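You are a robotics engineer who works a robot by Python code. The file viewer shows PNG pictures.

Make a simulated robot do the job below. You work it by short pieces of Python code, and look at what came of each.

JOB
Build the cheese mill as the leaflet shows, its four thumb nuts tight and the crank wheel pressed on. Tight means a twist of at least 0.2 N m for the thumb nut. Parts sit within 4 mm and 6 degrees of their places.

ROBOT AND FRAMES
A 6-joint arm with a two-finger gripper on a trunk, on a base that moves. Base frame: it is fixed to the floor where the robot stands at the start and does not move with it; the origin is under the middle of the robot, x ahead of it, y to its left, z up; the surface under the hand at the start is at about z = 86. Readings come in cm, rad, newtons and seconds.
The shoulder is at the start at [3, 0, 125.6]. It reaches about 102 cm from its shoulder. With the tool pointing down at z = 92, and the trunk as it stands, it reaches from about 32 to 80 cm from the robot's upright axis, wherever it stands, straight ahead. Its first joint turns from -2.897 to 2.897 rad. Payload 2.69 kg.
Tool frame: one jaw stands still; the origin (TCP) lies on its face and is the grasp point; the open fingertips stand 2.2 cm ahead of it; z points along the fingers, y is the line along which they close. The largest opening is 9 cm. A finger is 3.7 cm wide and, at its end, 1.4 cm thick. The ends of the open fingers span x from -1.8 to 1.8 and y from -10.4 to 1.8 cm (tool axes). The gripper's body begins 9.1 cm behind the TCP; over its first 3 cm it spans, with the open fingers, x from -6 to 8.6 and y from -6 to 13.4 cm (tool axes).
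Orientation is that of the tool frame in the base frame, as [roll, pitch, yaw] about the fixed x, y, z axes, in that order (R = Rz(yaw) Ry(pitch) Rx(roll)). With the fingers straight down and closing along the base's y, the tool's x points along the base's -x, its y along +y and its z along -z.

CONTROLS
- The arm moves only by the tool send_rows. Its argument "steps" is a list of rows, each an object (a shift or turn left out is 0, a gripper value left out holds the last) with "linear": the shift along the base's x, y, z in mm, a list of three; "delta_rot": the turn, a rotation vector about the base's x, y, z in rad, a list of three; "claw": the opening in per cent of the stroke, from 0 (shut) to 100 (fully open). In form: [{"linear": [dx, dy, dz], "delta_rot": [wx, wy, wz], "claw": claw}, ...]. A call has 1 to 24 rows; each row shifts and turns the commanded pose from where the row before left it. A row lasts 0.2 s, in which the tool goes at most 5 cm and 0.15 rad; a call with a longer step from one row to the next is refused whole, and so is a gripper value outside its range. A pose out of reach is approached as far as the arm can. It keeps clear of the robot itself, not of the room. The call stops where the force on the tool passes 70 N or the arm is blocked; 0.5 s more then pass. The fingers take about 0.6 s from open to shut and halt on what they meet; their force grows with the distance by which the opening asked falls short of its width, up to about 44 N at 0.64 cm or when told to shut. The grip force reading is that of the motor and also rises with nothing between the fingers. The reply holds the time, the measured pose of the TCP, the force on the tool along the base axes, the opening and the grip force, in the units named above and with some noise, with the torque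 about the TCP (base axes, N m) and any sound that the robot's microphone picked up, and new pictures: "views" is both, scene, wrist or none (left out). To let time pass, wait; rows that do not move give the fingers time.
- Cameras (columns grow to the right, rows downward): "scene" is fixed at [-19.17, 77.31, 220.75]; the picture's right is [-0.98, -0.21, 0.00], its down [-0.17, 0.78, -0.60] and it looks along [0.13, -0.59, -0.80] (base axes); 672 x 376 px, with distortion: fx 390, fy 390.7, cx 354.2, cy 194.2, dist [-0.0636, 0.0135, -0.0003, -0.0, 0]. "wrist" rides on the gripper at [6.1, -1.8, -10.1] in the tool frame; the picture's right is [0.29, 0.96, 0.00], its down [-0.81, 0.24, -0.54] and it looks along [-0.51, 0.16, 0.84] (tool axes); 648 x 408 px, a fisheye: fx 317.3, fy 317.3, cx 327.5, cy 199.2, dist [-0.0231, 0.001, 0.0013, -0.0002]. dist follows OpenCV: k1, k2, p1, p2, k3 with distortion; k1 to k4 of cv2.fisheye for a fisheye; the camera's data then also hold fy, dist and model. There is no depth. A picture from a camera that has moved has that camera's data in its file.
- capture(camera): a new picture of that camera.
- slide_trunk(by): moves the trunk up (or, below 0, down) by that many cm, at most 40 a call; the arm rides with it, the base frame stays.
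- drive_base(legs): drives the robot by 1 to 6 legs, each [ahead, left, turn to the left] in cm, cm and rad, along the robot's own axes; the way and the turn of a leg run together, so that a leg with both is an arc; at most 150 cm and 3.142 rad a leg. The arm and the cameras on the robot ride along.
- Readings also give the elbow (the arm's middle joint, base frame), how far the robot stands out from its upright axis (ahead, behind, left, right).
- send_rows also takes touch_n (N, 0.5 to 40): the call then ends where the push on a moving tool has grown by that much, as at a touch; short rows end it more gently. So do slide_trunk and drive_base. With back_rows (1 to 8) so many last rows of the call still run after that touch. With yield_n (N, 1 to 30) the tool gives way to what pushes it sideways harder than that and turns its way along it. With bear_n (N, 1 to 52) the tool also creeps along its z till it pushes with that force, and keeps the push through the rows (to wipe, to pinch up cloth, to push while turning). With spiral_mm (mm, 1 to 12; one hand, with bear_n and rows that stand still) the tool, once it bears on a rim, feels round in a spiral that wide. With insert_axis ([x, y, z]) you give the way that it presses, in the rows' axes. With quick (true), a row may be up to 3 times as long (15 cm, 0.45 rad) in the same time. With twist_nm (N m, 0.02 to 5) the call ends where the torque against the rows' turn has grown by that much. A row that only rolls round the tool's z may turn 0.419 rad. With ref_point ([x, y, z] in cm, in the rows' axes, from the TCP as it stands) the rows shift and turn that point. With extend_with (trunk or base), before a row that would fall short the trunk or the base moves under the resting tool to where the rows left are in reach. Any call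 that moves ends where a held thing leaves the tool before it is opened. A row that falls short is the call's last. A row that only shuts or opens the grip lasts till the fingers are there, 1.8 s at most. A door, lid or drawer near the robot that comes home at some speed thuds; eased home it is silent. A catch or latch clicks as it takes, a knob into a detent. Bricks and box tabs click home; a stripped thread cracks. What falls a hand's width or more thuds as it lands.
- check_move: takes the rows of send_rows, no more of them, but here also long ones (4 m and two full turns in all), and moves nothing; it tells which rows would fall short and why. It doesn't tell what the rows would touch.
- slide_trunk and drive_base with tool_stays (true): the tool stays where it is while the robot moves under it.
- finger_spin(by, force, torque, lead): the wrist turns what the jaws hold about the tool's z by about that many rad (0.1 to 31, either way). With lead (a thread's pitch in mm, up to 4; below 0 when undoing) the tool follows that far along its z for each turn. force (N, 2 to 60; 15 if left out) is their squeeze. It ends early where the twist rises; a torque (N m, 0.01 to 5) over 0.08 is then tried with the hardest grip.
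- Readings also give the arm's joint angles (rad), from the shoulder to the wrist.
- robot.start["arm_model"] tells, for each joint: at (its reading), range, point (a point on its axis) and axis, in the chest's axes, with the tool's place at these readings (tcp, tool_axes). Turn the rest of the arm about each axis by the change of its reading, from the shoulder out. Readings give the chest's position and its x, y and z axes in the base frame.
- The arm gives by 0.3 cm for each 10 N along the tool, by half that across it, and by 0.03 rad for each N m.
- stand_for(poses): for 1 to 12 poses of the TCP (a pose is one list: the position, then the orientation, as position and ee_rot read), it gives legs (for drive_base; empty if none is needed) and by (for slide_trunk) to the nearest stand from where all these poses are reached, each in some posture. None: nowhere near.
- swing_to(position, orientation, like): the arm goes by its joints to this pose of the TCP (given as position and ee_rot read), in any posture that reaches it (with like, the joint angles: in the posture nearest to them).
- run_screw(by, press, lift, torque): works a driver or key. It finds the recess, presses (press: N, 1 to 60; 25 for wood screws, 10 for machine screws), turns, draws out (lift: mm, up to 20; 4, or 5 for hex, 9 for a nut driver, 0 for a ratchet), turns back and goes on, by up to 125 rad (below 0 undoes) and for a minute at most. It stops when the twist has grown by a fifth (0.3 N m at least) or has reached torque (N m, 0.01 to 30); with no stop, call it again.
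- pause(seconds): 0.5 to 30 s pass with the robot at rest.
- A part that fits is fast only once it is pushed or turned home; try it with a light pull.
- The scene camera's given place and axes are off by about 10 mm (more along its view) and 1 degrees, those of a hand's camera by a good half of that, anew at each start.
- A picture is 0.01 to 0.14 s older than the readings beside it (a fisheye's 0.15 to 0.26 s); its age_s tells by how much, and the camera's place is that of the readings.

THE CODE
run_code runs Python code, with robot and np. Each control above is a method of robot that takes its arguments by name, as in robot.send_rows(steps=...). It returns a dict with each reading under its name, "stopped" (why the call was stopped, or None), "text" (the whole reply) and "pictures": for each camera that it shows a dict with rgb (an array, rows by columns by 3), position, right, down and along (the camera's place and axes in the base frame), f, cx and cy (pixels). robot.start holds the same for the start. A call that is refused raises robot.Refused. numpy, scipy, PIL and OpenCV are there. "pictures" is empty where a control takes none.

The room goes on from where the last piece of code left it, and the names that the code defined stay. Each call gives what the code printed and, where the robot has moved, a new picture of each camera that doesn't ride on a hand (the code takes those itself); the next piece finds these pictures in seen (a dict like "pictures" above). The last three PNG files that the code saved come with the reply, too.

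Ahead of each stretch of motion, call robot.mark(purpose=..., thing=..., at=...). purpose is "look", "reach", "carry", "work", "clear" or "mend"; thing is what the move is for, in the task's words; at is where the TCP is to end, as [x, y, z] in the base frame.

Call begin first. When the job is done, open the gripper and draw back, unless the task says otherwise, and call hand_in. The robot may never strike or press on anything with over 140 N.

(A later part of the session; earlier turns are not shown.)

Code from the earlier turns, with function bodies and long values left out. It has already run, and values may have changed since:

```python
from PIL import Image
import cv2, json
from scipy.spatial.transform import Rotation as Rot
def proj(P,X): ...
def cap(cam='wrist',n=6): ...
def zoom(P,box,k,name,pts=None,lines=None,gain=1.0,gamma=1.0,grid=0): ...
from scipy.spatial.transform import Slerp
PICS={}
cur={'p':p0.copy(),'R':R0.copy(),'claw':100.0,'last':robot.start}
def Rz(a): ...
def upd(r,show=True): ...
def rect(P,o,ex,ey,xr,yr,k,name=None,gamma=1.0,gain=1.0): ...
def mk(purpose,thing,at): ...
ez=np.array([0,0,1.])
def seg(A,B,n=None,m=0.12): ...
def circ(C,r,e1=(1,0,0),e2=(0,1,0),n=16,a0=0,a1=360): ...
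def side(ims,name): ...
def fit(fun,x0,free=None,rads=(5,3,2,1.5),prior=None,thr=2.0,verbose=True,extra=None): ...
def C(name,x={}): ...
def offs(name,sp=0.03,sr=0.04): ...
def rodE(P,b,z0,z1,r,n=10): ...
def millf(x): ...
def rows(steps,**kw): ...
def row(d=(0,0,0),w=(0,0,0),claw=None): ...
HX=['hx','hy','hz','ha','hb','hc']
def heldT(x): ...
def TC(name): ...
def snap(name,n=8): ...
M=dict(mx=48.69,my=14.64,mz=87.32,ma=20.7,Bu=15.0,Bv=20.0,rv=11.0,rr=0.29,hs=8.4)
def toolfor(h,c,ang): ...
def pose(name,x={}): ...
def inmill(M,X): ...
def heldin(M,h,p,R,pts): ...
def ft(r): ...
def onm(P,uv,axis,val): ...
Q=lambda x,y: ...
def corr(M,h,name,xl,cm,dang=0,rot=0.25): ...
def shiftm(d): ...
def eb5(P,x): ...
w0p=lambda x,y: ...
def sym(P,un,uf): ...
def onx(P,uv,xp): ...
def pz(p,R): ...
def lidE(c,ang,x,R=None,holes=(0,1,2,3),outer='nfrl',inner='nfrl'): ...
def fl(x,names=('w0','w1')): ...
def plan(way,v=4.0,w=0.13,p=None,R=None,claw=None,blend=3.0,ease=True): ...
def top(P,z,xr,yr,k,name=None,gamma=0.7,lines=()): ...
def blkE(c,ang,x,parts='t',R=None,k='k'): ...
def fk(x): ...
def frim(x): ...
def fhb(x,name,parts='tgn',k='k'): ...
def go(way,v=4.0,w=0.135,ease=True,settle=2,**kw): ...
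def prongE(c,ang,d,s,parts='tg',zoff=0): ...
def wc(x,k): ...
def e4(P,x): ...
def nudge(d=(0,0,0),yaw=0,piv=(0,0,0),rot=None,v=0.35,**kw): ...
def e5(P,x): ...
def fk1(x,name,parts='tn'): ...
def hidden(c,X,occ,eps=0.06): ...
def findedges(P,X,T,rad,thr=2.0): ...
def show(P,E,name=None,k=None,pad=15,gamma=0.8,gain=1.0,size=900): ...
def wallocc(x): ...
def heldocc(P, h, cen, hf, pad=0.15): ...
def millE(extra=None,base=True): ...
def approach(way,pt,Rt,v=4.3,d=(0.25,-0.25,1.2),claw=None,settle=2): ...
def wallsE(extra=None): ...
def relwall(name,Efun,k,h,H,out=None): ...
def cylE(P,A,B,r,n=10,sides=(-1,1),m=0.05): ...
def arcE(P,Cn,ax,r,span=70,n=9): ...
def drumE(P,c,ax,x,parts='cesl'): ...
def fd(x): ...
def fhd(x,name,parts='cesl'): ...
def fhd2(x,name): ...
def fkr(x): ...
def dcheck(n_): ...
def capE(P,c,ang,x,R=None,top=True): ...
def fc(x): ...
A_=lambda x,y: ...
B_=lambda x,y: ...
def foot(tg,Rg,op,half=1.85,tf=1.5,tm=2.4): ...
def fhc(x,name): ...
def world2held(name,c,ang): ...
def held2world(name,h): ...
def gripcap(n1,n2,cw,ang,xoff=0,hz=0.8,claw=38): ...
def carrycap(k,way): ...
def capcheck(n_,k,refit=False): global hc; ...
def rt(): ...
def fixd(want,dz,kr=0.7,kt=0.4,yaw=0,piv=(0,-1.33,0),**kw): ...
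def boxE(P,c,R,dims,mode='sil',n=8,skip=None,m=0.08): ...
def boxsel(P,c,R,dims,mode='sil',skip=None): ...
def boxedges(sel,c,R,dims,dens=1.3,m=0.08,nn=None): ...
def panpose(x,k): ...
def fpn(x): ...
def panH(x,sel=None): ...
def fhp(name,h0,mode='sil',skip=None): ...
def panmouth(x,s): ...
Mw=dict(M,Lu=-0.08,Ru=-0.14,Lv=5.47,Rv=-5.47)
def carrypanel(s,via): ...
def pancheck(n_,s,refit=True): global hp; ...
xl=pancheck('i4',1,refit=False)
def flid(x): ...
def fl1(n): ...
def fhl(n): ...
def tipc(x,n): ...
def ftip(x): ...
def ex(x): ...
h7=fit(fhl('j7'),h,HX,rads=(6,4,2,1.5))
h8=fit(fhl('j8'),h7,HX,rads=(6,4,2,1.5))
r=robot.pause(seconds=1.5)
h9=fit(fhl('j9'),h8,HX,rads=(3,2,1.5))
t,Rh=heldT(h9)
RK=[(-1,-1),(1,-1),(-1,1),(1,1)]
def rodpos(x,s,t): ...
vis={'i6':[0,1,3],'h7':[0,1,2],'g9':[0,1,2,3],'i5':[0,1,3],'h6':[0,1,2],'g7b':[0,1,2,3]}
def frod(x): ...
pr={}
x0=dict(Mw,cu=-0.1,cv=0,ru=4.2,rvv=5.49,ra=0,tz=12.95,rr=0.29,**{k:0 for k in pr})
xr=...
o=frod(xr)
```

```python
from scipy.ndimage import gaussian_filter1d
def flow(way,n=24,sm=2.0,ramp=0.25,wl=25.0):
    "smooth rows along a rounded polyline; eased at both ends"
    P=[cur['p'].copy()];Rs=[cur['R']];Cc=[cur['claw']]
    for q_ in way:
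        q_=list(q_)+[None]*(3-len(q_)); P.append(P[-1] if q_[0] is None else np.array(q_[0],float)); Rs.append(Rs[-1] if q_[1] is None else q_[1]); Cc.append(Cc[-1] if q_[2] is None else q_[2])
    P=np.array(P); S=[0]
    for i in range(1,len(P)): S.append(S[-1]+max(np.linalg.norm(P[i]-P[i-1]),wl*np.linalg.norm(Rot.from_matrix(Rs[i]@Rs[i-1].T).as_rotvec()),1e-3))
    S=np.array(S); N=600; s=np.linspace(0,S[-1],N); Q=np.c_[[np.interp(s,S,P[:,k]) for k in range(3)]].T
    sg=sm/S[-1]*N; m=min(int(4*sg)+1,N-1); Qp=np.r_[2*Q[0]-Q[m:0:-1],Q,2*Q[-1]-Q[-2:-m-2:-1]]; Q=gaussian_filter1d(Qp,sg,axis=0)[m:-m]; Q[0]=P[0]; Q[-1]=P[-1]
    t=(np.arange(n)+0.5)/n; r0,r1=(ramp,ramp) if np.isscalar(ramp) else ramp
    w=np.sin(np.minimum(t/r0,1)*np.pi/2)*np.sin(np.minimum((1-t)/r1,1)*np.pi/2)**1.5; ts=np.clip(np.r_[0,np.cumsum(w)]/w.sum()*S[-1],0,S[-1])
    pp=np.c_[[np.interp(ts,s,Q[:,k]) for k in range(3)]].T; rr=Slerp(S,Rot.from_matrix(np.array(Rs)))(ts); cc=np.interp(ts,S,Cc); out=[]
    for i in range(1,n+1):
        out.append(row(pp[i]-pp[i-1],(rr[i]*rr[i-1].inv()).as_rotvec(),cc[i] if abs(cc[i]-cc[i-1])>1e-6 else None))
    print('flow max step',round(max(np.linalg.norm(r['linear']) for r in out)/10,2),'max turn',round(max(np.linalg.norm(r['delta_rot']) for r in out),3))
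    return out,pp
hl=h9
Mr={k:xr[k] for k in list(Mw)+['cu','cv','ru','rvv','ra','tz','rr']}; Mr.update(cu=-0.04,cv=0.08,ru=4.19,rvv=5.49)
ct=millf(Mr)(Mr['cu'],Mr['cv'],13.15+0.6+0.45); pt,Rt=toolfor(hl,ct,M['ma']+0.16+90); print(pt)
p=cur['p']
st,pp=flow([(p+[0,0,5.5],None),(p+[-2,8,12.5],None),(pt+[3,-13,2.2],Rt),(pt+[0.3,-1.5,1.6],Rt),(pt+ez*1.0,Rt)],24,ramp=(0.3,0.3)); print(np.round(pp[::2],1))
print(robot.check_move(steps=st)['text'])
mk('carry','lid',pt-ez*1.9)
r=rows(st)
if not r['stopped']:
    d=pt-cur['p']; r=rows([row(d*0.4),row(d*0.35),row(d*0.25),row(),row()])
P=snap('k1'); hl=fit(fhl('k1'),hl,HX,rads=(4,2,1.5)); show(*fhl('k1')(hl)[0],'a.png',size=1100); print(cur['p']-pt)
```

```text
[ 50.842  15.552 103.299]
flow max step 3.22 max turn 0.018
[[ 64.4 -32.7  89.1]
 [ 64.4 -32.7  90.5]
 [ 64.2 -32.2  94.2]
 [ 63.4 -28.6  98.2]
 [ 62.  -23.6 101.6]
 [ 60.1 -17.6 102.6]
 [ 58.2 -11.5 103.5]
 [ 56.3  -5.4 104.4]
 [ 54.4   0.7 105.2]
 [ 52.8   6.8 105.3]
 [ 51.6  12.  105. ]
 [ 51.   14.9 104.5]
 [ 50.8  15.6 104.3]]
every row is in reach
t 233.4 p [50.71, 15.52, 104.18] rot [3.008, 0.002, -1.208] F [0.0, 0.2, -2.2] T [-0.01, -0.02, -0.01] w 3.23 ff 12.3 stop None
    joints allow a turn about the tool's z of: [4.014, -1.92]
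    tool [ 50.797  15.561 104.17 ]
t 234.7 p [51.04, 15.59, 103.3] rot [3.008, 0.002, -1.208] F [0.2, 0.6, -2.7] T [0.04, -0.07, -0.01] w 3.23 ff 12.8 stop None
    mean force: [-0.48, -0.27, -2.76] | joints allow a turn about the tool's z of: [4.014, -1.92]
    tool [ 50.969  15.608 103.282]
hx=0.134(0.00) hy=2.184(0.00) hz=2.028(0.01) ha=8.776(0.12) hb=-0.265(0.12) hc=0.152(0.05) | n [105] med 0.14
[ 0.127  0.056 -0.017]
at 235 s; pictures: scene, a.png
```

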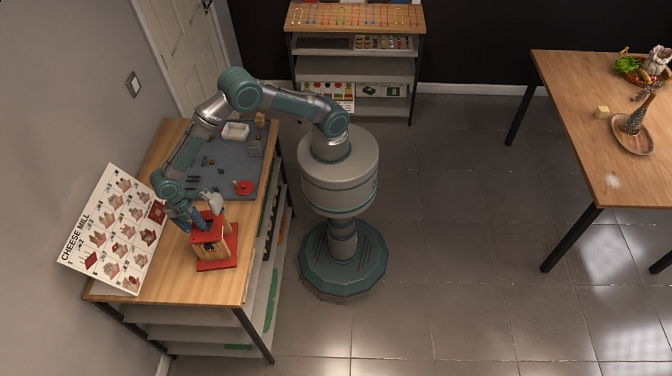

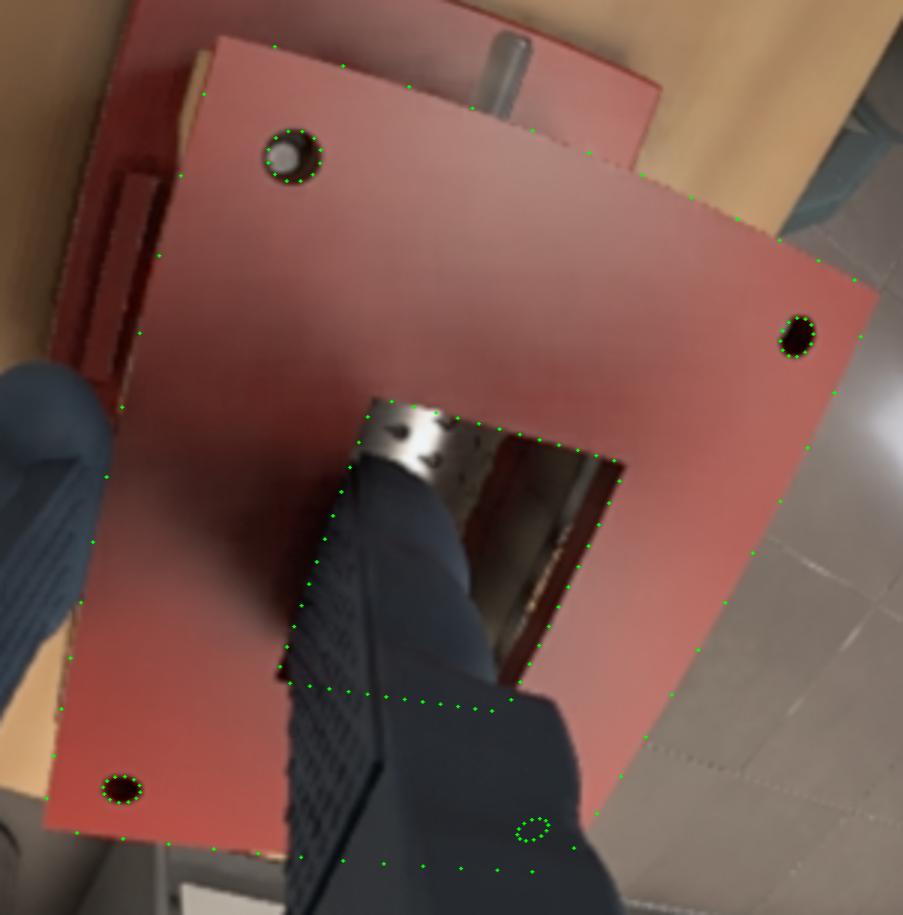

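```python
def bE(x):
    f=lambda a,b,z=0:millf(x)(x['bu']+a-b*np.radians(x['ba']),x['bv']+b+a*np.radians(x['ba']),z+x['bz'])
    return [seg(f(-7.3,-10),f(7.3,-10),24),seg(f(7.5,-9.8),f(7.5,3),20),seg(f(-7.5,-9.8),f(-7.5,-6.5),6)]
def fb(x):
    out=[]
    for n in ('i6','i5','h7','i4'):
        P=C(n,x); P['occ']=wallocc(x); out.append((P,bE(x)))
    return out
xb=fit(fb,dict(xr,bu=0,bv=0,ba=0,bz=0,**{'i4_'+k:xl['i4_'+k] for k in 'xyzabc'}),['bu','bv','ba','bz','i4_x','i4_y'],rads=(4,3,2),prior={'bz':(0,0.2)})
def lidcheck(n,refit=True,tips=(1,)):
    global hl
    P=snap(n)
    if refit: hl=fit(fhl(n),hl,HX,rads=(4,2,1.5))
    def fn(x):
        P=C(n,x); P['occ']=wallocc(x)+[heldocc(P,hl,(0,0,-0.3),(6.8,5.5,0.3),0.15)]; E=bE(x)
        Q=dict(P); Q['occ']=None
        return [(P,E),(Q,[circ(rodpos(x,*RK[i])+ez*x['tz'],0.195,n=16) for i in tips])]
    pri=offs(n,0.15,0.08); pri[n+'_z']=(0,0.07); pri[n+'_c']=(0,0.25)
    x=fit(fn,dict(xb,**{k:0 for k in pri}),list(pri),prior=pri,rads=(4,3,2,1.5))
    X,a=heldin(M,hl,*pose(n,x),[(t*5.49,-s*4.19,-0.6) for s,t in RK])
    for i,(s,t) in enumerate(RK): print('hole',(s,t),'bottom - rod tip',X[i]-inmill(M,rodpos(x,s,t)+ez*x['tz']))
    Rw=Rz(-np.radians(M['ma']+90))@pose(n,x)[1]@heldT(hl)[1]; print('angles',Rz(np.pi/2)@np.degrees(Rot.from_matrix(Rw).as_rotvec())-[0,0,x['ra']])
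    o=fn(x); side([show(*o[0],size=900),show(*o[1],k=14)],'a.png'); return x
xk=lidcheck('k2')
o=fb(xb); side([show(*o[0],size=600),show(*o[2],size=600)],'b.png')
```

```text
bu=0.000(0.01) bv=0.328(0.01) ba=0.239(0.10) bz=0.045(0.02) i4_x=0.086(0.01) i4_y=0.058(0.01) | n [40, 39, 19, 42] med 0.17
hx=0.134(0.00) hy=2.184(0.00) hz=2.028(0.01) ha=8.771(0.12) hb=-0.279(0.12) hc=0.153(0.05) | n [106] med 0.15
k2_x=-0.033(0.01) k2_y=-0.159(0.01) k2_z=0.001(0.04) k2_a=0.009(0.06) k2_b=0.057(0.04) k2_c=-0.061(0.10) | n [30, 16] med 0.09
hole (-1, -1) bottom - rod tip [-0.041 -0.135  0.198]
hole (1, -1) bottom - rod tip [-0.003 -0.152  0.356]
hole (-1, 1) bottom - rod tip [-0.02  -0.124  0.271]
hole (1, 1) bottom - rod tip [ 0.018 -0.141  0.429]
angles [ 0.384 -1.081 -0.112]
at 235 s; pictures: a.png, b.png
```

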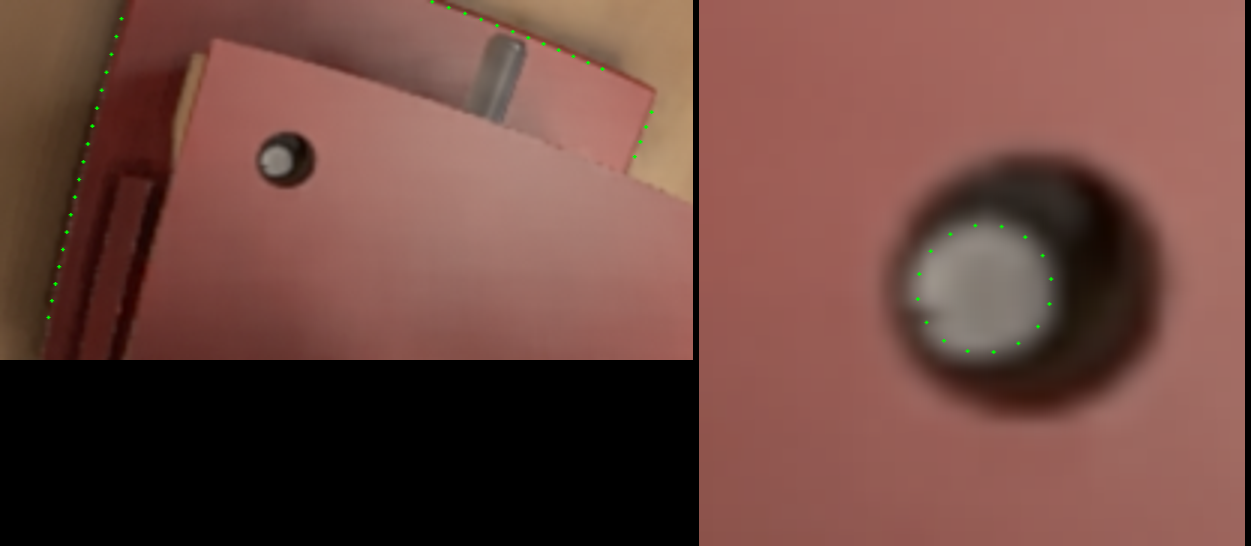

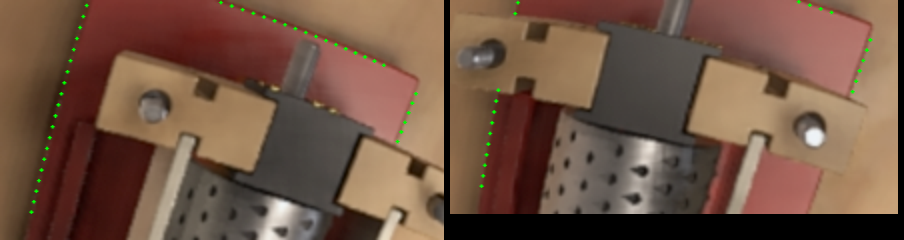

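```python
t,Rh=heldT(hl)
nudge((0.01,0.13,-0.05),rot=(-0.38,1.1,0.1),piv=t+Rh@[0,0,-0.6])
xk=lidcheck('k3')
```

```text
t 235.6 p [51.06, 15.64, 103.4] rot [2.989, -0.008, -1.21] F [0.3, 0.7, -2.9] T [0.04, -0.06, 0.0] w 3.23 ff 12.7 stop None
    mean force: [0.21, -0.22, -2.52] | joints allow a turn about the tool's z of: [4.014, -1.745]
    tool [ 51.04   15.689 103.334] err [ 0.07 -0.08  0.15] [-0.14 -0.04 -0.18] q [-0.864, 0.757, 0.0, 1.482, 0.079, 1.037, -1.11]
hx=0.132(0.00) hy=2.157(0.00) hz=2.017(0.01) ha=8.704(0.12) hb=-0.017(0.13) hc=-0.074(0.05) | n [109] med 0.19
k3_x=0.011(0.01) k3_y=-0.104(0.01) k3_z=-0.071(0.04) k3_a=0.123(0.06) k3_b=0.024(0.04) k3_c=-0.122(0.11) | n [30, 16] med 0.15
hole (-1, -1) bottom - rod tip [ 0.109 -0.067  0.374]
hole (1, -1) bottom - rod tip [ 0.149 -0.068  0.37 ]
hole (-1, 1) bottom - rod tip [ 0.11  -0.057  0.318]
hole (1, 1) bottom - rod tip [ 0.149 -0.057  0.315]
angles [-0.29   0.026 -0.005]
at 236 s; pictures: scene, a.png
```

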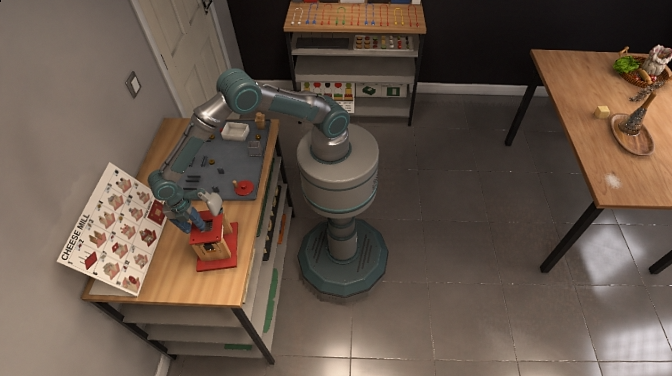

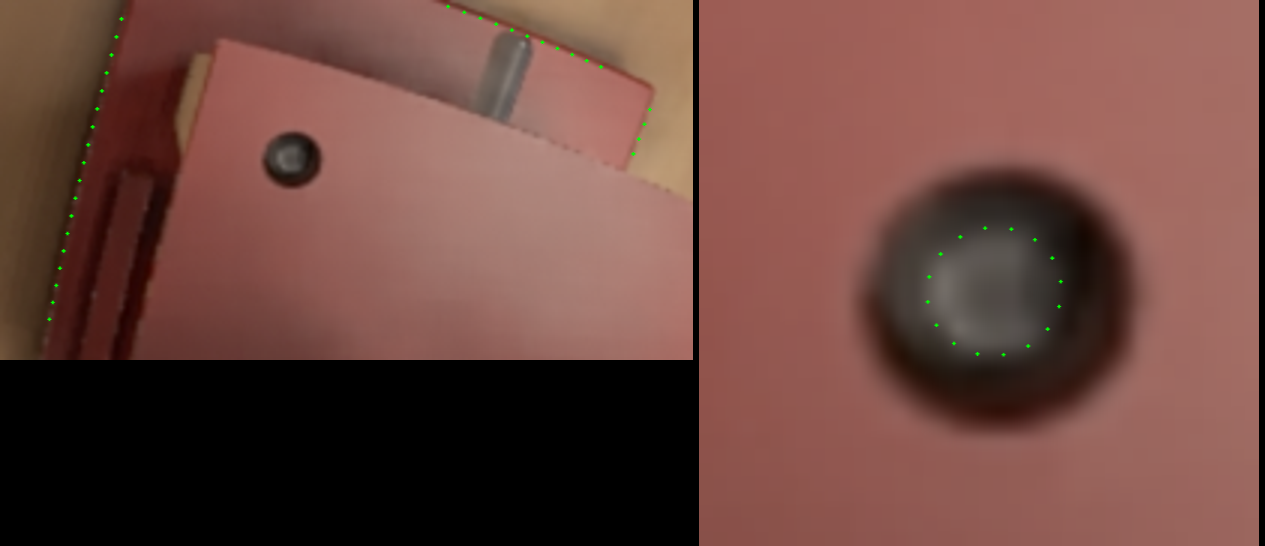

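```python
r=rows([row(shiftm((-0.08,0.04,-0.08))),row(shiftm((-0.04,0.02,-0.1))),row(),row()])
xk=lidcheck('k4')
```

```text
t 236.5 p [50.77, 15.77, 103.28] rot [2.989, -0.008, -1.21] F [-0.4, -0.4, -2.0] T [0.03, -0.05, 0.0] w 3.23 ff 12.3 stop None
    mean force: [-0.02, 0.46, -2.73] | joints allow a turn about the tool's z of: [4.014, -1.92]
    tool [ 50.756  15.821 103.274]
hx=0.133(0.00) hy=2.159(0.00) hz=2.020(0.01) ha=8.728(0.12) hb=-0.062(0.13) hc=-0.046(0.05) | n [110] med 0.18
k4_x=0.085(0.01) k4_y=-0.148(0.01) k4_z=-0.090(0.04) k4_a=0.078(0.06) k4_b=0.059(0.04) k4_c=-0.068(0.11) | n [30, 16] med 0.13
hole (-1, -1) bottom - rod tip [-0.059  0.084  0.293]
hole (1, -1) bottom - rod tip [-0.02   0.087  0.285]
hole (-1, 1) bottom - rod tip [-0.064  0.095  0.249]
hole (1, 1) bottom - rod tip [-0.024  0.098  0.241]
angles [-0.227  0.054  0.023]
at 237 s; pictures: scene, a.png
```

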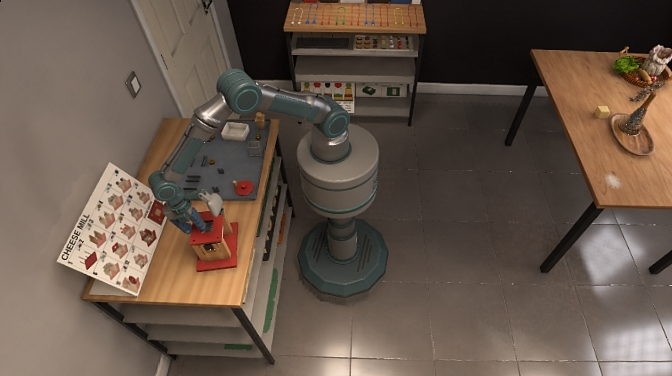

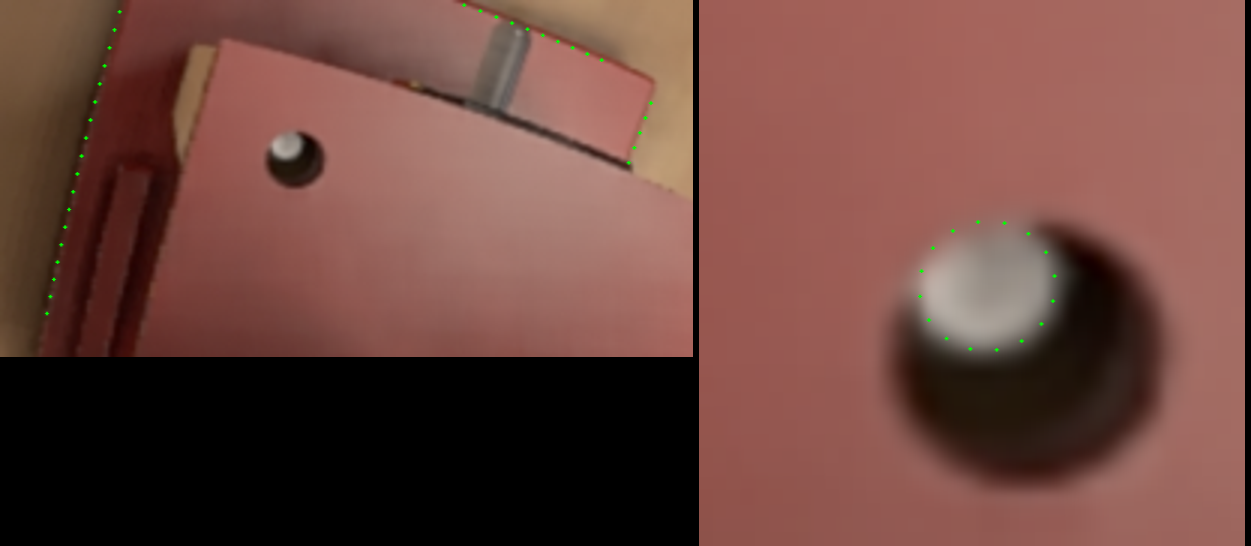

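```python
p0=cur['p'].copy()
r=rows([row(shiftm((0.03,-0.06,-0.1))),row(shiftm((0.0,0.0,-0.15)))]+[row(-ez*0.25)]*8,touch_n=2.5)
ft(r); print('went',inmill(M,cur['p'])-inmill(M,p0))
xk=lidcheck('k5'); zoom(PICS['k5'],(180,0,560,330),3,'b.png',gamma=0.7)
```

```text
t 238.3 p [50.85, 15.75, 102.47] rot [2.989, -0.005, -1.209] F [0.2, 0.7, -1.6] T [0.01, 0.03, 0.0] w 3.2 ff 10.7 stop stopped in row 6: the force on the tool changed by as much as was asked; the commanded pose now lies on the row's line, as far along as the tool got
    joints allow a turn about the tool's z of: [4.014, -1.745] | stopped in row 6: the force on the tool changed by as much as was asked; the commanded pose now lies on the row's line, as far along as the tool got
    tool [ 50.847  15.702 102.39 ]
    mill F [ 0.432  0.586 -1.6  ] T [0.02  0.025 0.   ]
went [ 0.044 -0.143 -0.885]
hx=0.124(0.01) hy=2.142(0.01) hz=2.373(0.02) ha=9.902(0.48) hb=-2.095(0.34) hc=0.171(0.07) | n [73] med 0.27
k5_x=0.053(0.01) k5_y=-0.090(0.01) k5_z=-0.089(0.04) k5_a=0.027(0.06) k5_b=0.124(0.04) k5_c=-0.027(0.11) | n [31, 16] med 0.15
hole (-1, -1) bottom - rod tip [-0.077  0.057 -1.216]
hole (1, -1) bottom - rod tip [-0.039  0.019 -1.066]
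hole (-1, 1) bottom - rod tip [-0.033  0.063 -0.863]
hole (1, 1) bottom - rod tip [ 0.005  0.024 -0.713]
angles [ 1.841 -1.027 -0.248]
at 238 s; pictures: scene, a.png, b.png
```

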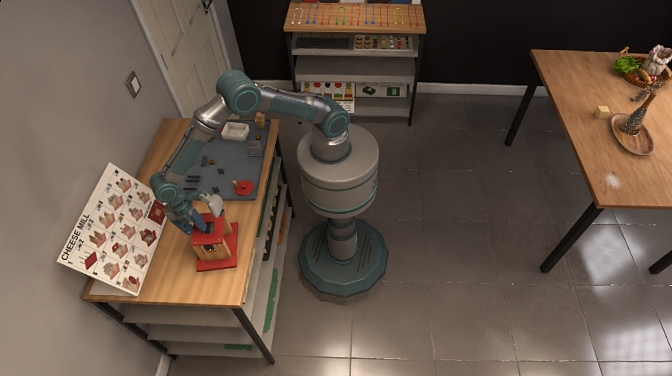

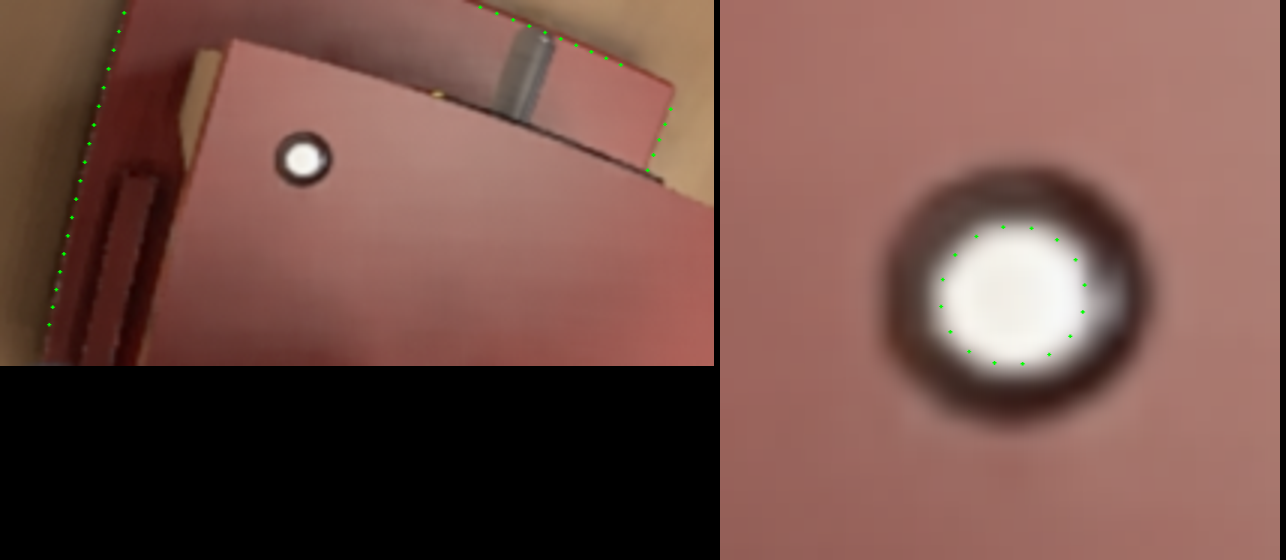

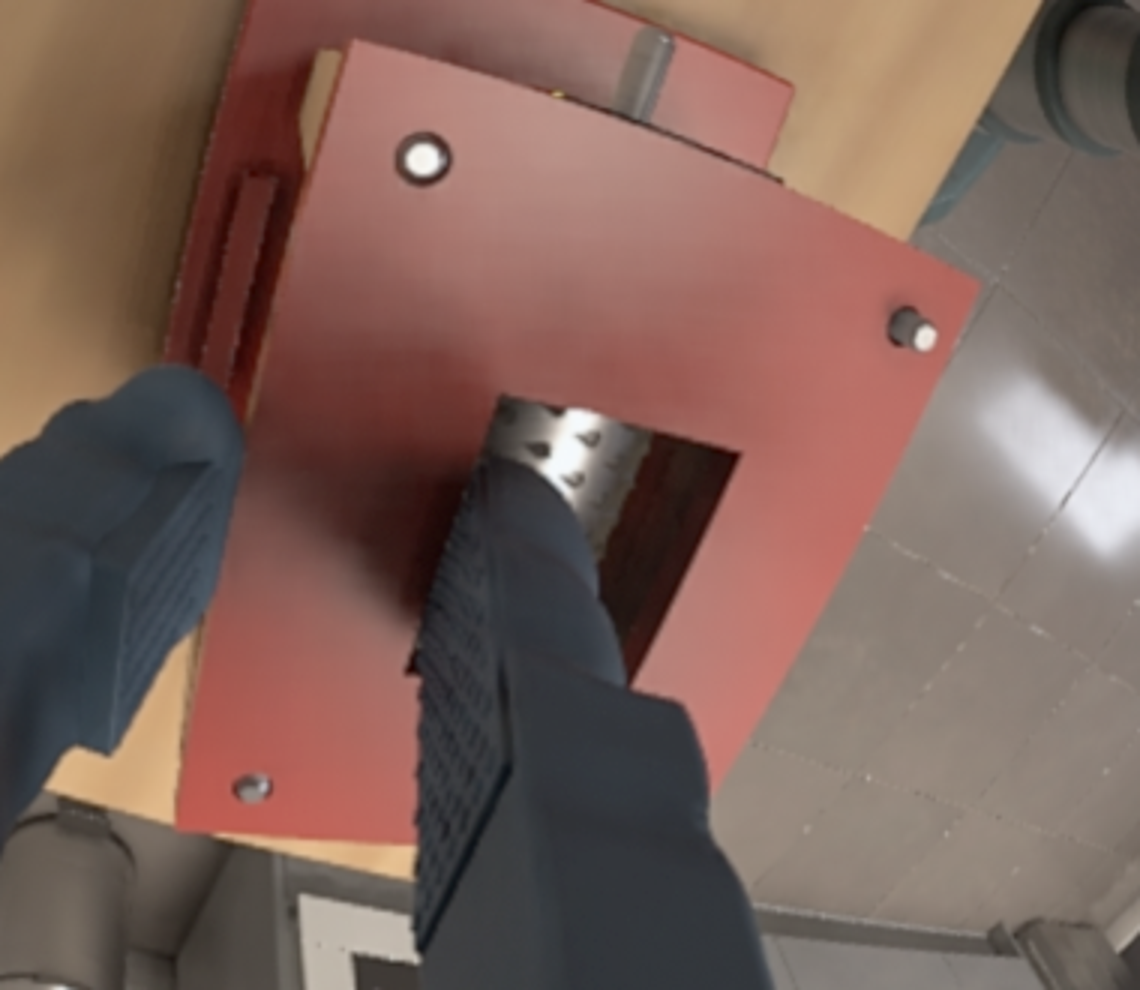

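```python
hl=fit(fhl('k5'),dict(hl,ha=14,hb=0,hz=2.4),HX,rads=(8,6,4,2,1.5))
xk=lidcheck('k5b'); show(*fhl('k5b')(hl)[0],'b.png',size=900)
```

```text
hx=0.126(0.01) hy=2.124(0.00) hz=2.415(0.01) ha=12.082(0.13) hb=-0.992(0.15) hc=0.374(0.06) | n [103] med 0.19
hx=0.127(0.01) hy=2.122(0.00) hz=2.412(0.01) ha=12.085(0.13) hb=-0.984(0.15) hc=0.366(0.06) | n [103] med 0.18
k5b_x=0.053(0.01) k5b_y=-0.091(0.01) k5b_z=-0.085(0.04) k5b_a=0.032(0.06) k5b_b=0.123(0.04) k5b_c=-0.014(0.11) | n [32, 16] med 0.16
hole (-1, -1) bottom - rod tip [-0.044  0.046 -1.307]
hole (1, -1) bottom - rod tip [-0.017 -0.007 -0.838]
hole (-1, 1) bottom - rod tip [ 0.017  0.056 -1.167]
hole (1, 1) bottom - rod tip [ 0.044  0.004 -0.697]
angles [ 0.729 -3.215 -0.34 ]
at 238 s; pictures: a.png, b.png
```

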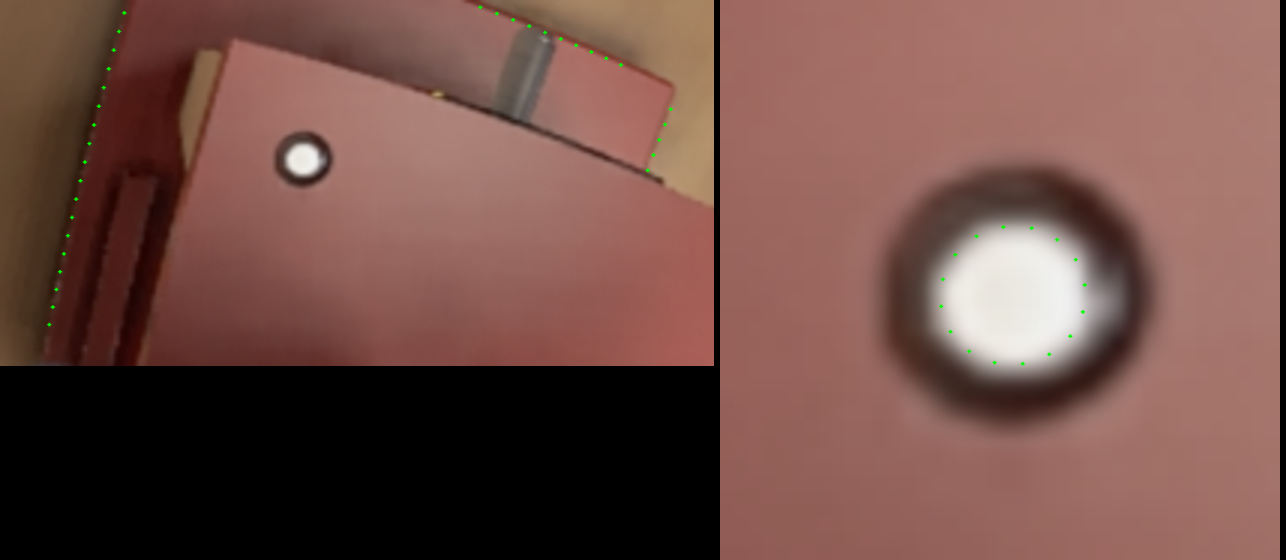

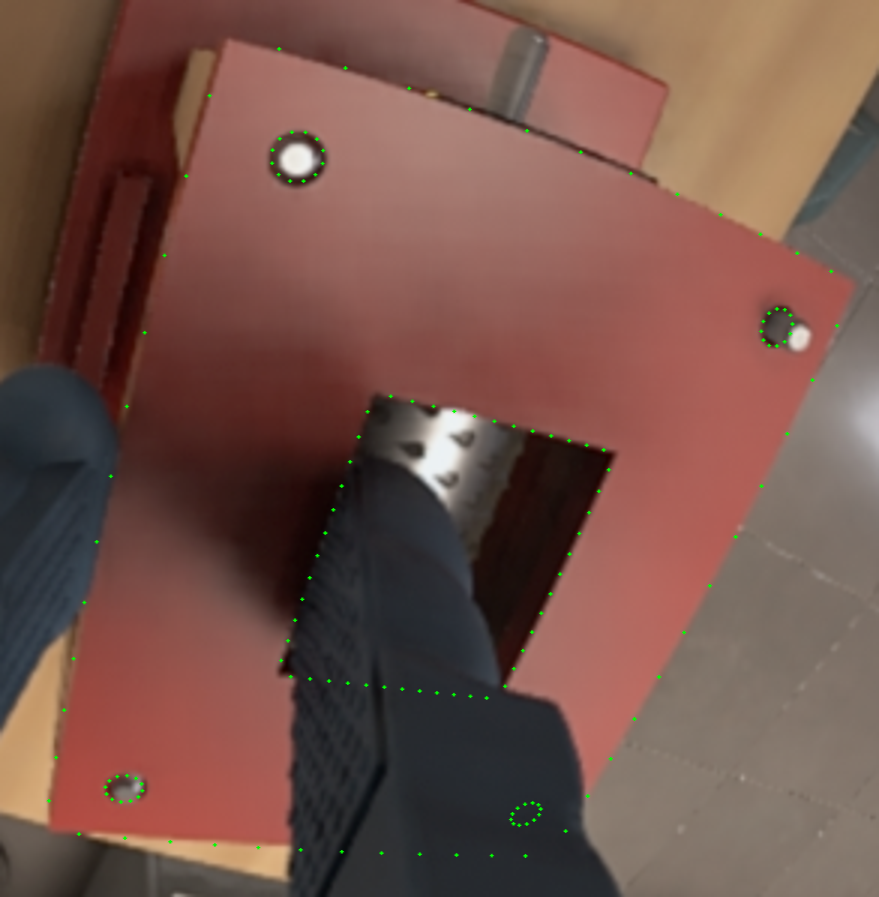

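```python
t,Rh=heldT(hl); piv=t+Rh@[0,5.5,-0.6]
r=nudge((0,0,-0.12),rot=(-0.5,3.0,0.2),piv=piv,v=0.25,touch_n=5); ft(r)
p0=cur['p'].copy(); mk('clear','lid',p0+ez*3.5)
r=rows([row(shiftm((-0.12,0,0.05)),claw=44),row(shiftm((-0.15,0,0.3))),row((0,0,1.2)),row((0,0,1.5)),row((0,0,0.5)),row(),row()])
P=snap('k6'); zoom(P,(150,0,560,330),3,'a.png',gamma=0.7)
f=fl1('k6'); c=millf(Mr)(Mr['cu'],Mr['cv'],12.3); h=world2held('k6',c,M['ma']+90.16); h=fit(fhl('k6'),h,HX,rads=(6,4,2,1.5))
X,a=heldin(M,h,*pose('k6'),[(t_*5.49,-s*4.19,0) for s,t_ in RK]); print(X); show(*fhl('k6')(h)[0],'b.png',size=900)
```

```text
t 239.6 p [50.88, 15.76, 101.97] rot [2.932, -0.019, -1.208] F [-0.5, 1.9, 0.0] T [-0.01, 0.14, -0.03] w 3.2 ff 10.6 stop None
    mean force: [-0.07, 0.61, -0.71] | joints allow a turn about the tool's z of: [4.014, -1.745]
    tool [ 50.977  15.798 101.938] err [ 0.01 -0.    0.09] [-0.32  0.16 -0.22] q [-0.86, 0.81, 0.0, 1.429, 0.094, 1.093, -1.122]
    mill F [ 0.148  0.596 -0.71 ] T [ 0.04   0.135 -0.03 ]
t 241.1 p [50.62, 15.73, 105.14] rot [2.932, -0.019, -1.208] F [0.7, -0.7, -0.2] T [-0.01, 0.02, -0.01] w 3.99 ff 0.1 stop None
    mean force: [-0.22, -0.48, 0.11] | joints allow a turn about the tool's z of: [4.014, -1.745]
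    tool [ 50.732  15.675 105.17 ]
hx=0.094(0.01) hy=1.195(0.01) hz=5.617(0.02) ha=12.045(0.18) hb=-0.828(0.19) hc=-0.101(0.06) | n [110] med 0.29
[[-4.209 -5.341 12.451]
 [ 4.171 -5.296 12.455]
 [-4.268  5.638 12.4  ]
 [ 4.112  5.683 12.404]]
at 241 s; pictures: scene, a.png, b.png
```

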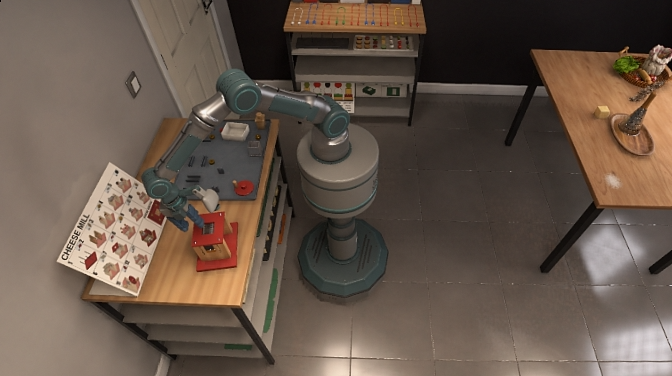

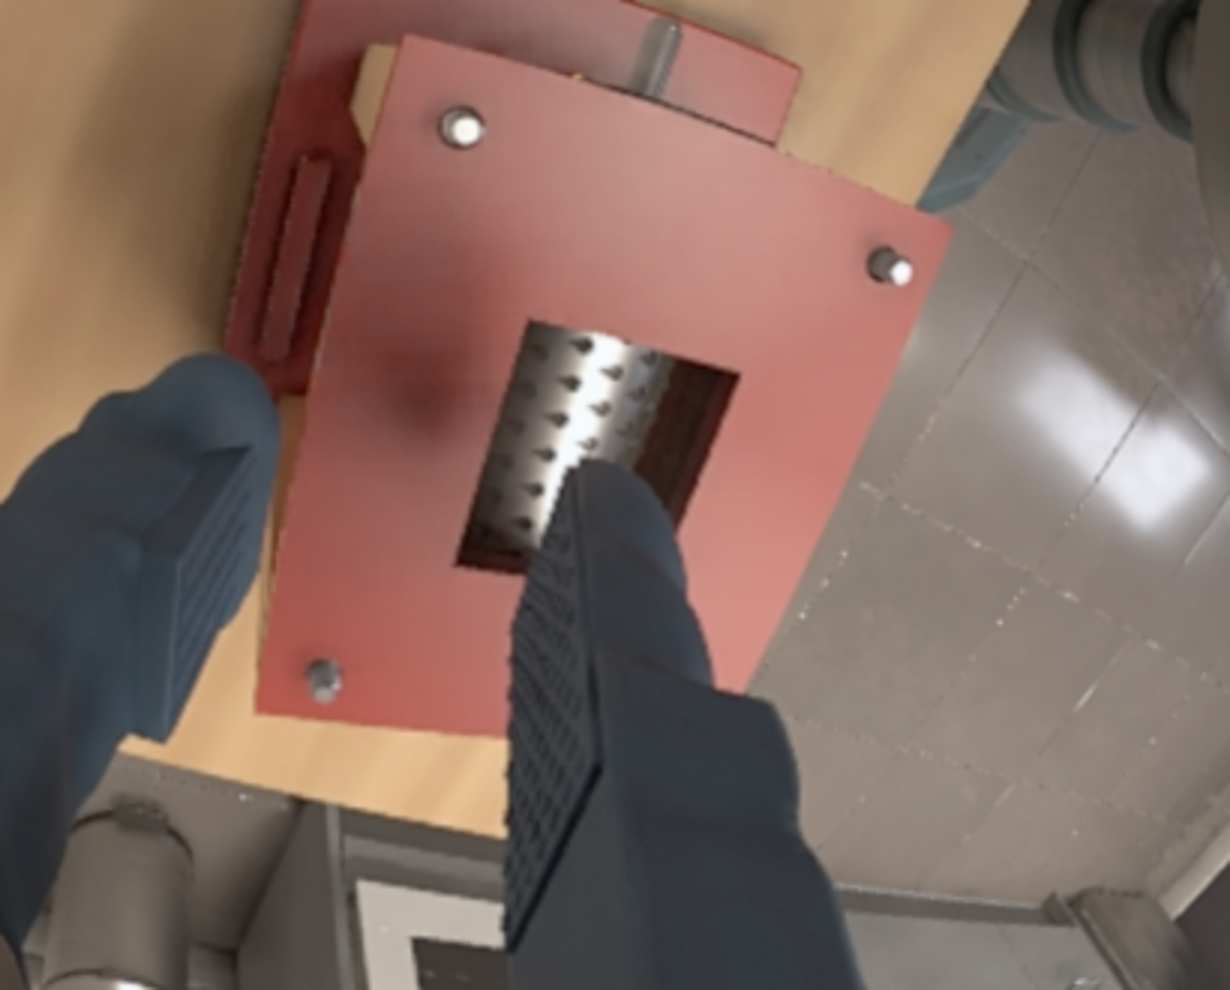

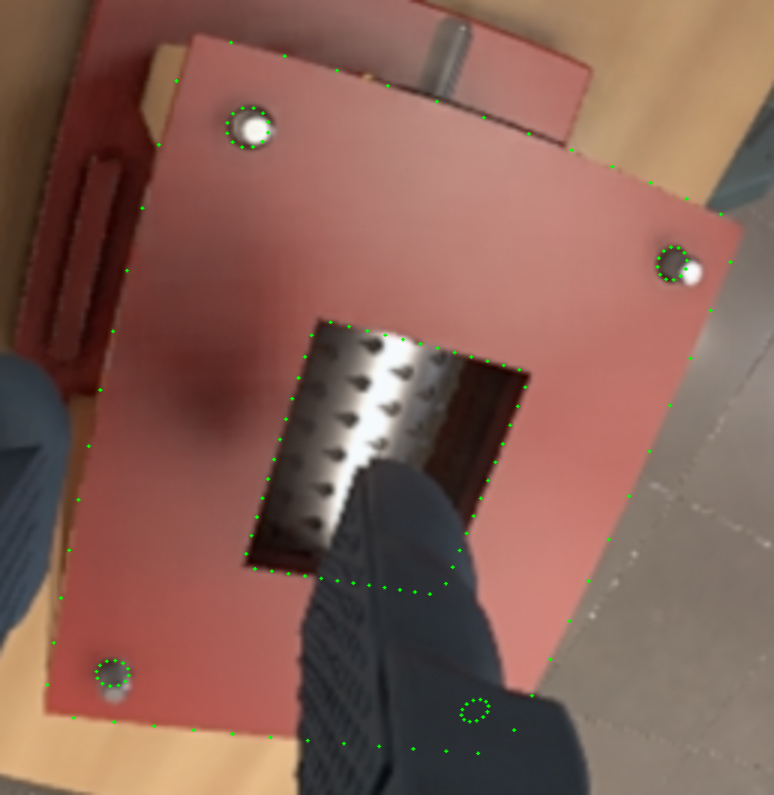

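```python
h1=fit(fhl('k1'),h9,HX,rads=(4,2,1.5),verbose=False); t,Rh=heldT(h1); T=TC('k1')
# rectified strips of the hole's inner walls: rows = depth below the top face
a=rect(T,t+Rh@[0,2.15,0],Rh[:,0],-Rh[:,2],(-2.8,1.5),(-0.4,1.4),200,gamma=0.5).copy()
t9,R9=heldT(h9); b=rect(TC('j9'),t9+R9@[0,2.15,0],R9[:,0],-R9[:,2],(-2.8,1.5),(-0.4,1.4),200,gamma=0.5).copy()
t6,R6=heldT(h); c_=rect(TC('k6'),t6+R6@[2.55,0,0],R6[:,1],-R6[:,2],(-2.3,2.0),(-0.4,1.4),200,gamma=0.5).copy()
for im in (a,b,c_):
    for z in (0,0.6,0.8): cv2.line(im,(0,int((z+0.4)*200)),(60,int((z+0.4)*200)),(0,255,0),1); cv2.line(im,(400,int((z+0.4)*200)),(430,int((z+0.4)*200)),(0,255,0),1)
Image.fromarray(np.vstack([a,b,c_])).save('a.png')
S=cap('scene',10); uv=proj(S,millf(M)(0,0,8))[0]; zoom(S,(uv[0]-35,uv[1]-35,uv[0]+35,uv[1]+35),14,'b.png',gamma=0.8)
```

```text
at 241 s; pictures: a.png, b.png
```

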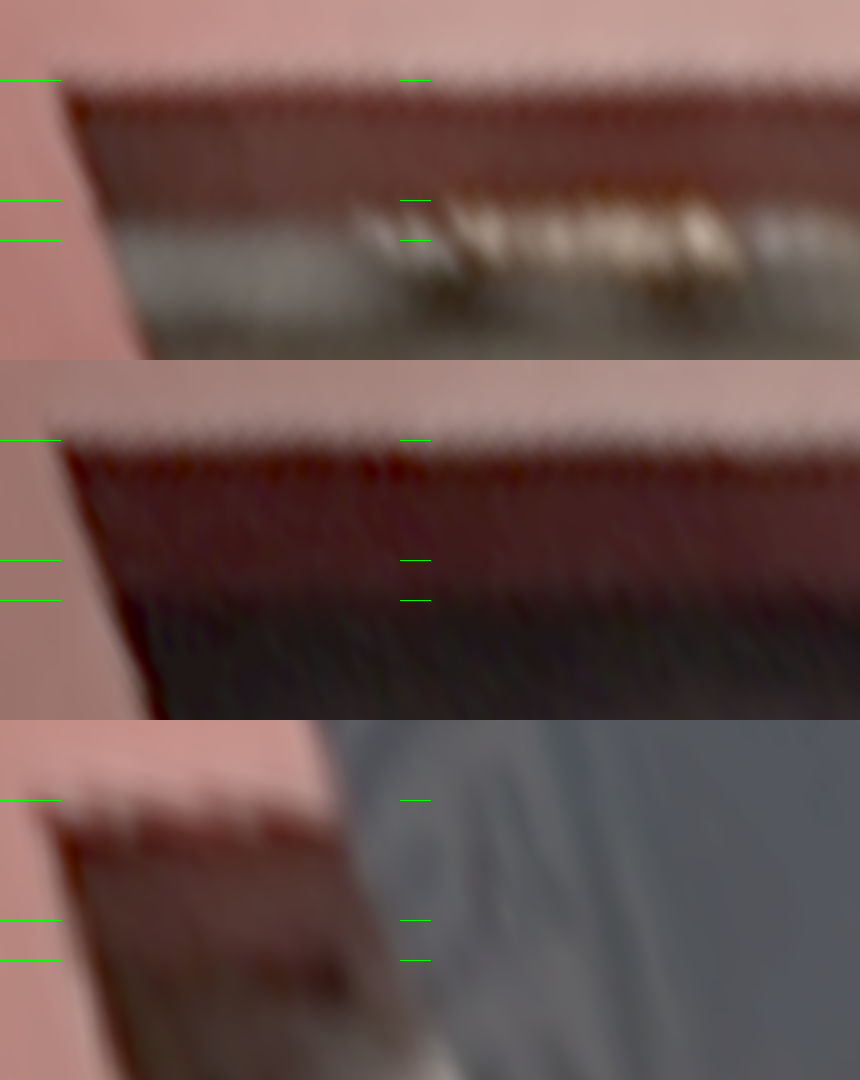

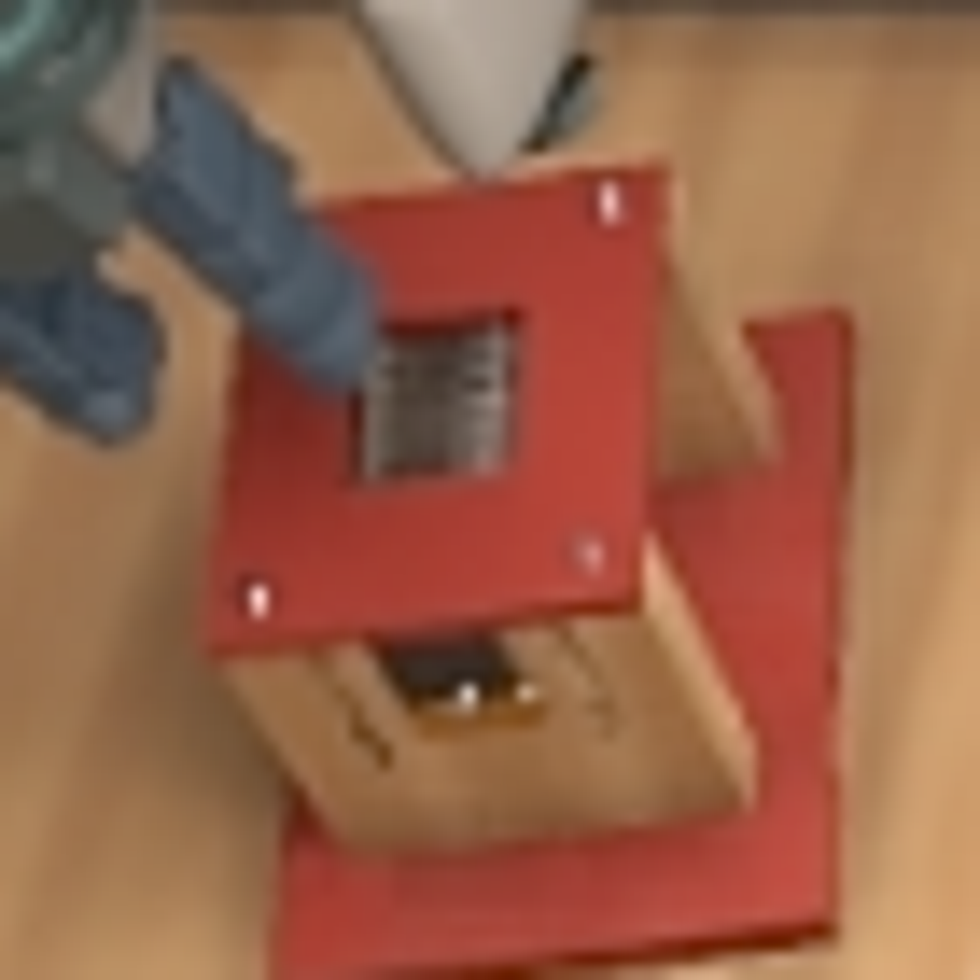

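```python
NU={1:(70.2,-26.0),2:(77.13,-41.18),3:(83.85,-49.3),4:(54.8,-45.75)}
for k,(x_,y_) in NU.items():
    s=''
    for n in PICS:
        try: P=C(n)
        except Exception: continue
        X=np.array([x_,y_,87.6]); uv=proj(P,X)[0]; d=X-P['position']; D=np.linalg.norm(d)
        if 20<uv[0]<628 and 15<uv[1]<393 and D<30 and not P['fm'][int(uv[1])-6:int(uv[1])+7,int(uv[0])-6:int(uv[0])+7].any() and np.hypot(uv[0]-327,uv[1]-199)<330: s+=f' {n}(D{D:.0f},el{np.degrees(np.arcsin(-d[2]/D)):.0f})'
    print(k,s)
```

```text
1  d1(D27,el34) d2(D24,el34) d3(D22,el39) d4(D22,el33) d5(D22,el33) f1(D24,el44) f2(D22,el39) f3(D22,el38) h1(D21,el66) h2(D18,el60) i1(D23,el55) i2(D21,el50)
2  c1(D20,el60) c2(D15,el52) c3(D15,el51) d1(D17,el62) d2(D14,el70) d4(D12,el76) d5(D12,el75)
3  c1(D17,el86)
4  j1(D21,el41) j2(D19,el37) j3(D19,el36) j4(D20,el40) j5(D20,el37) j6(D20,el35) j7(D20,el36) j8(D20,el37) j9(D20,el37)
at 241 s; pictures: none, as the robot has not moved
```

```python
def nutE(P,c,ax,r,H,hole=0.33,sides=True,bottom=True):
    e1=np.cross(ax,[1,0.2,0.1]); e1/=np.linalg.norm(e1); e2=np.cross(ax,e1)
    E=[circ(c,r,e1,e2,28)]
    if hole: E.append(circ(c,hole,e1,e2,12))
    if bottom: E.append(arcE(P,c-ax*H,ax,r,60,11))
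    return E
nv={1:['d3','d5','f2','h1','i1','i2'],2:['c1','c2','d1','d2','d4'],3:['c1'],4:['j1','j2','j5','j7']}
allv=sorted({n for k in nv for n in nv[k]})
def fnu(x):
    out=[]
    for k in nv:
        for n in nv[k]:
            P=C(n,x); P['occ']=None; out.append((P,nutE(P,np.array([x[f'x{k}'],x[f'y{k}'],x['nz']]),ez,x['nr'],x['nH'],x['nh'])))
    return out
x0=dict(nz=87.62,nr=1.3,nH=1.3,nh=0.33)
for k in NU: x0[f'x{k}'],x0[f'y{k}']=NU[k]
pr={}
for n in allv: pr.update(offs(n,0.07,0.03))
x0.update({k:0 for k in pr})
xn=fit(fnu,x0,[f'{a}{k}' for k in NU for a in 'xy']+['nz'],rads=(6,4,3))
fr=[f'{a}{k}' for k in NU for a in 'xy']+['nz','nr','nH','nh']
xn=fit(fnu,xn,fr+[k for k in pr if k[-1] in 'xyz'],rads=(3,2,1.5),prior=pr,verbose=False); print({k:round(xn[k],3) for k in fr})
o=fnu(xn); ims=[cv2.resize(show(*k,size=400,gamma=0.6,pad=6),(300,300)) for k in o]
Image.fromarray(np.vstack([np.hstack(ims[i:i+4]) for i in range(0,16,4)])).save('a.png')
```

```text
x1=70.031(0.00) y1=-25.881(0.01) x2=77.025(0.00) y2=-41.175(0.00) x3=83.773(0.01) y3=-49.359(0.01) x4=54.790(0.01) y4=-45.748(0.01) nz=87.456(0.01) | n [50, 50, 49, 40, 51, 42, 43, 47, 49, 34, 29, 41, 51, 51, 51, 47] med 0.63
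{'x1': 70.016, 'y1': -25.935, 'x2': 77.014, 'y2': -41.217, 'x3': 83.706, 'y3': -49.406, 'x4': 54.876, 'y4': -45.686, 'nz': 87.495, 'nr': 1.229, 'nH': 1.175, 'nh': 0.345}
at 241 s; pictures: a.png
```

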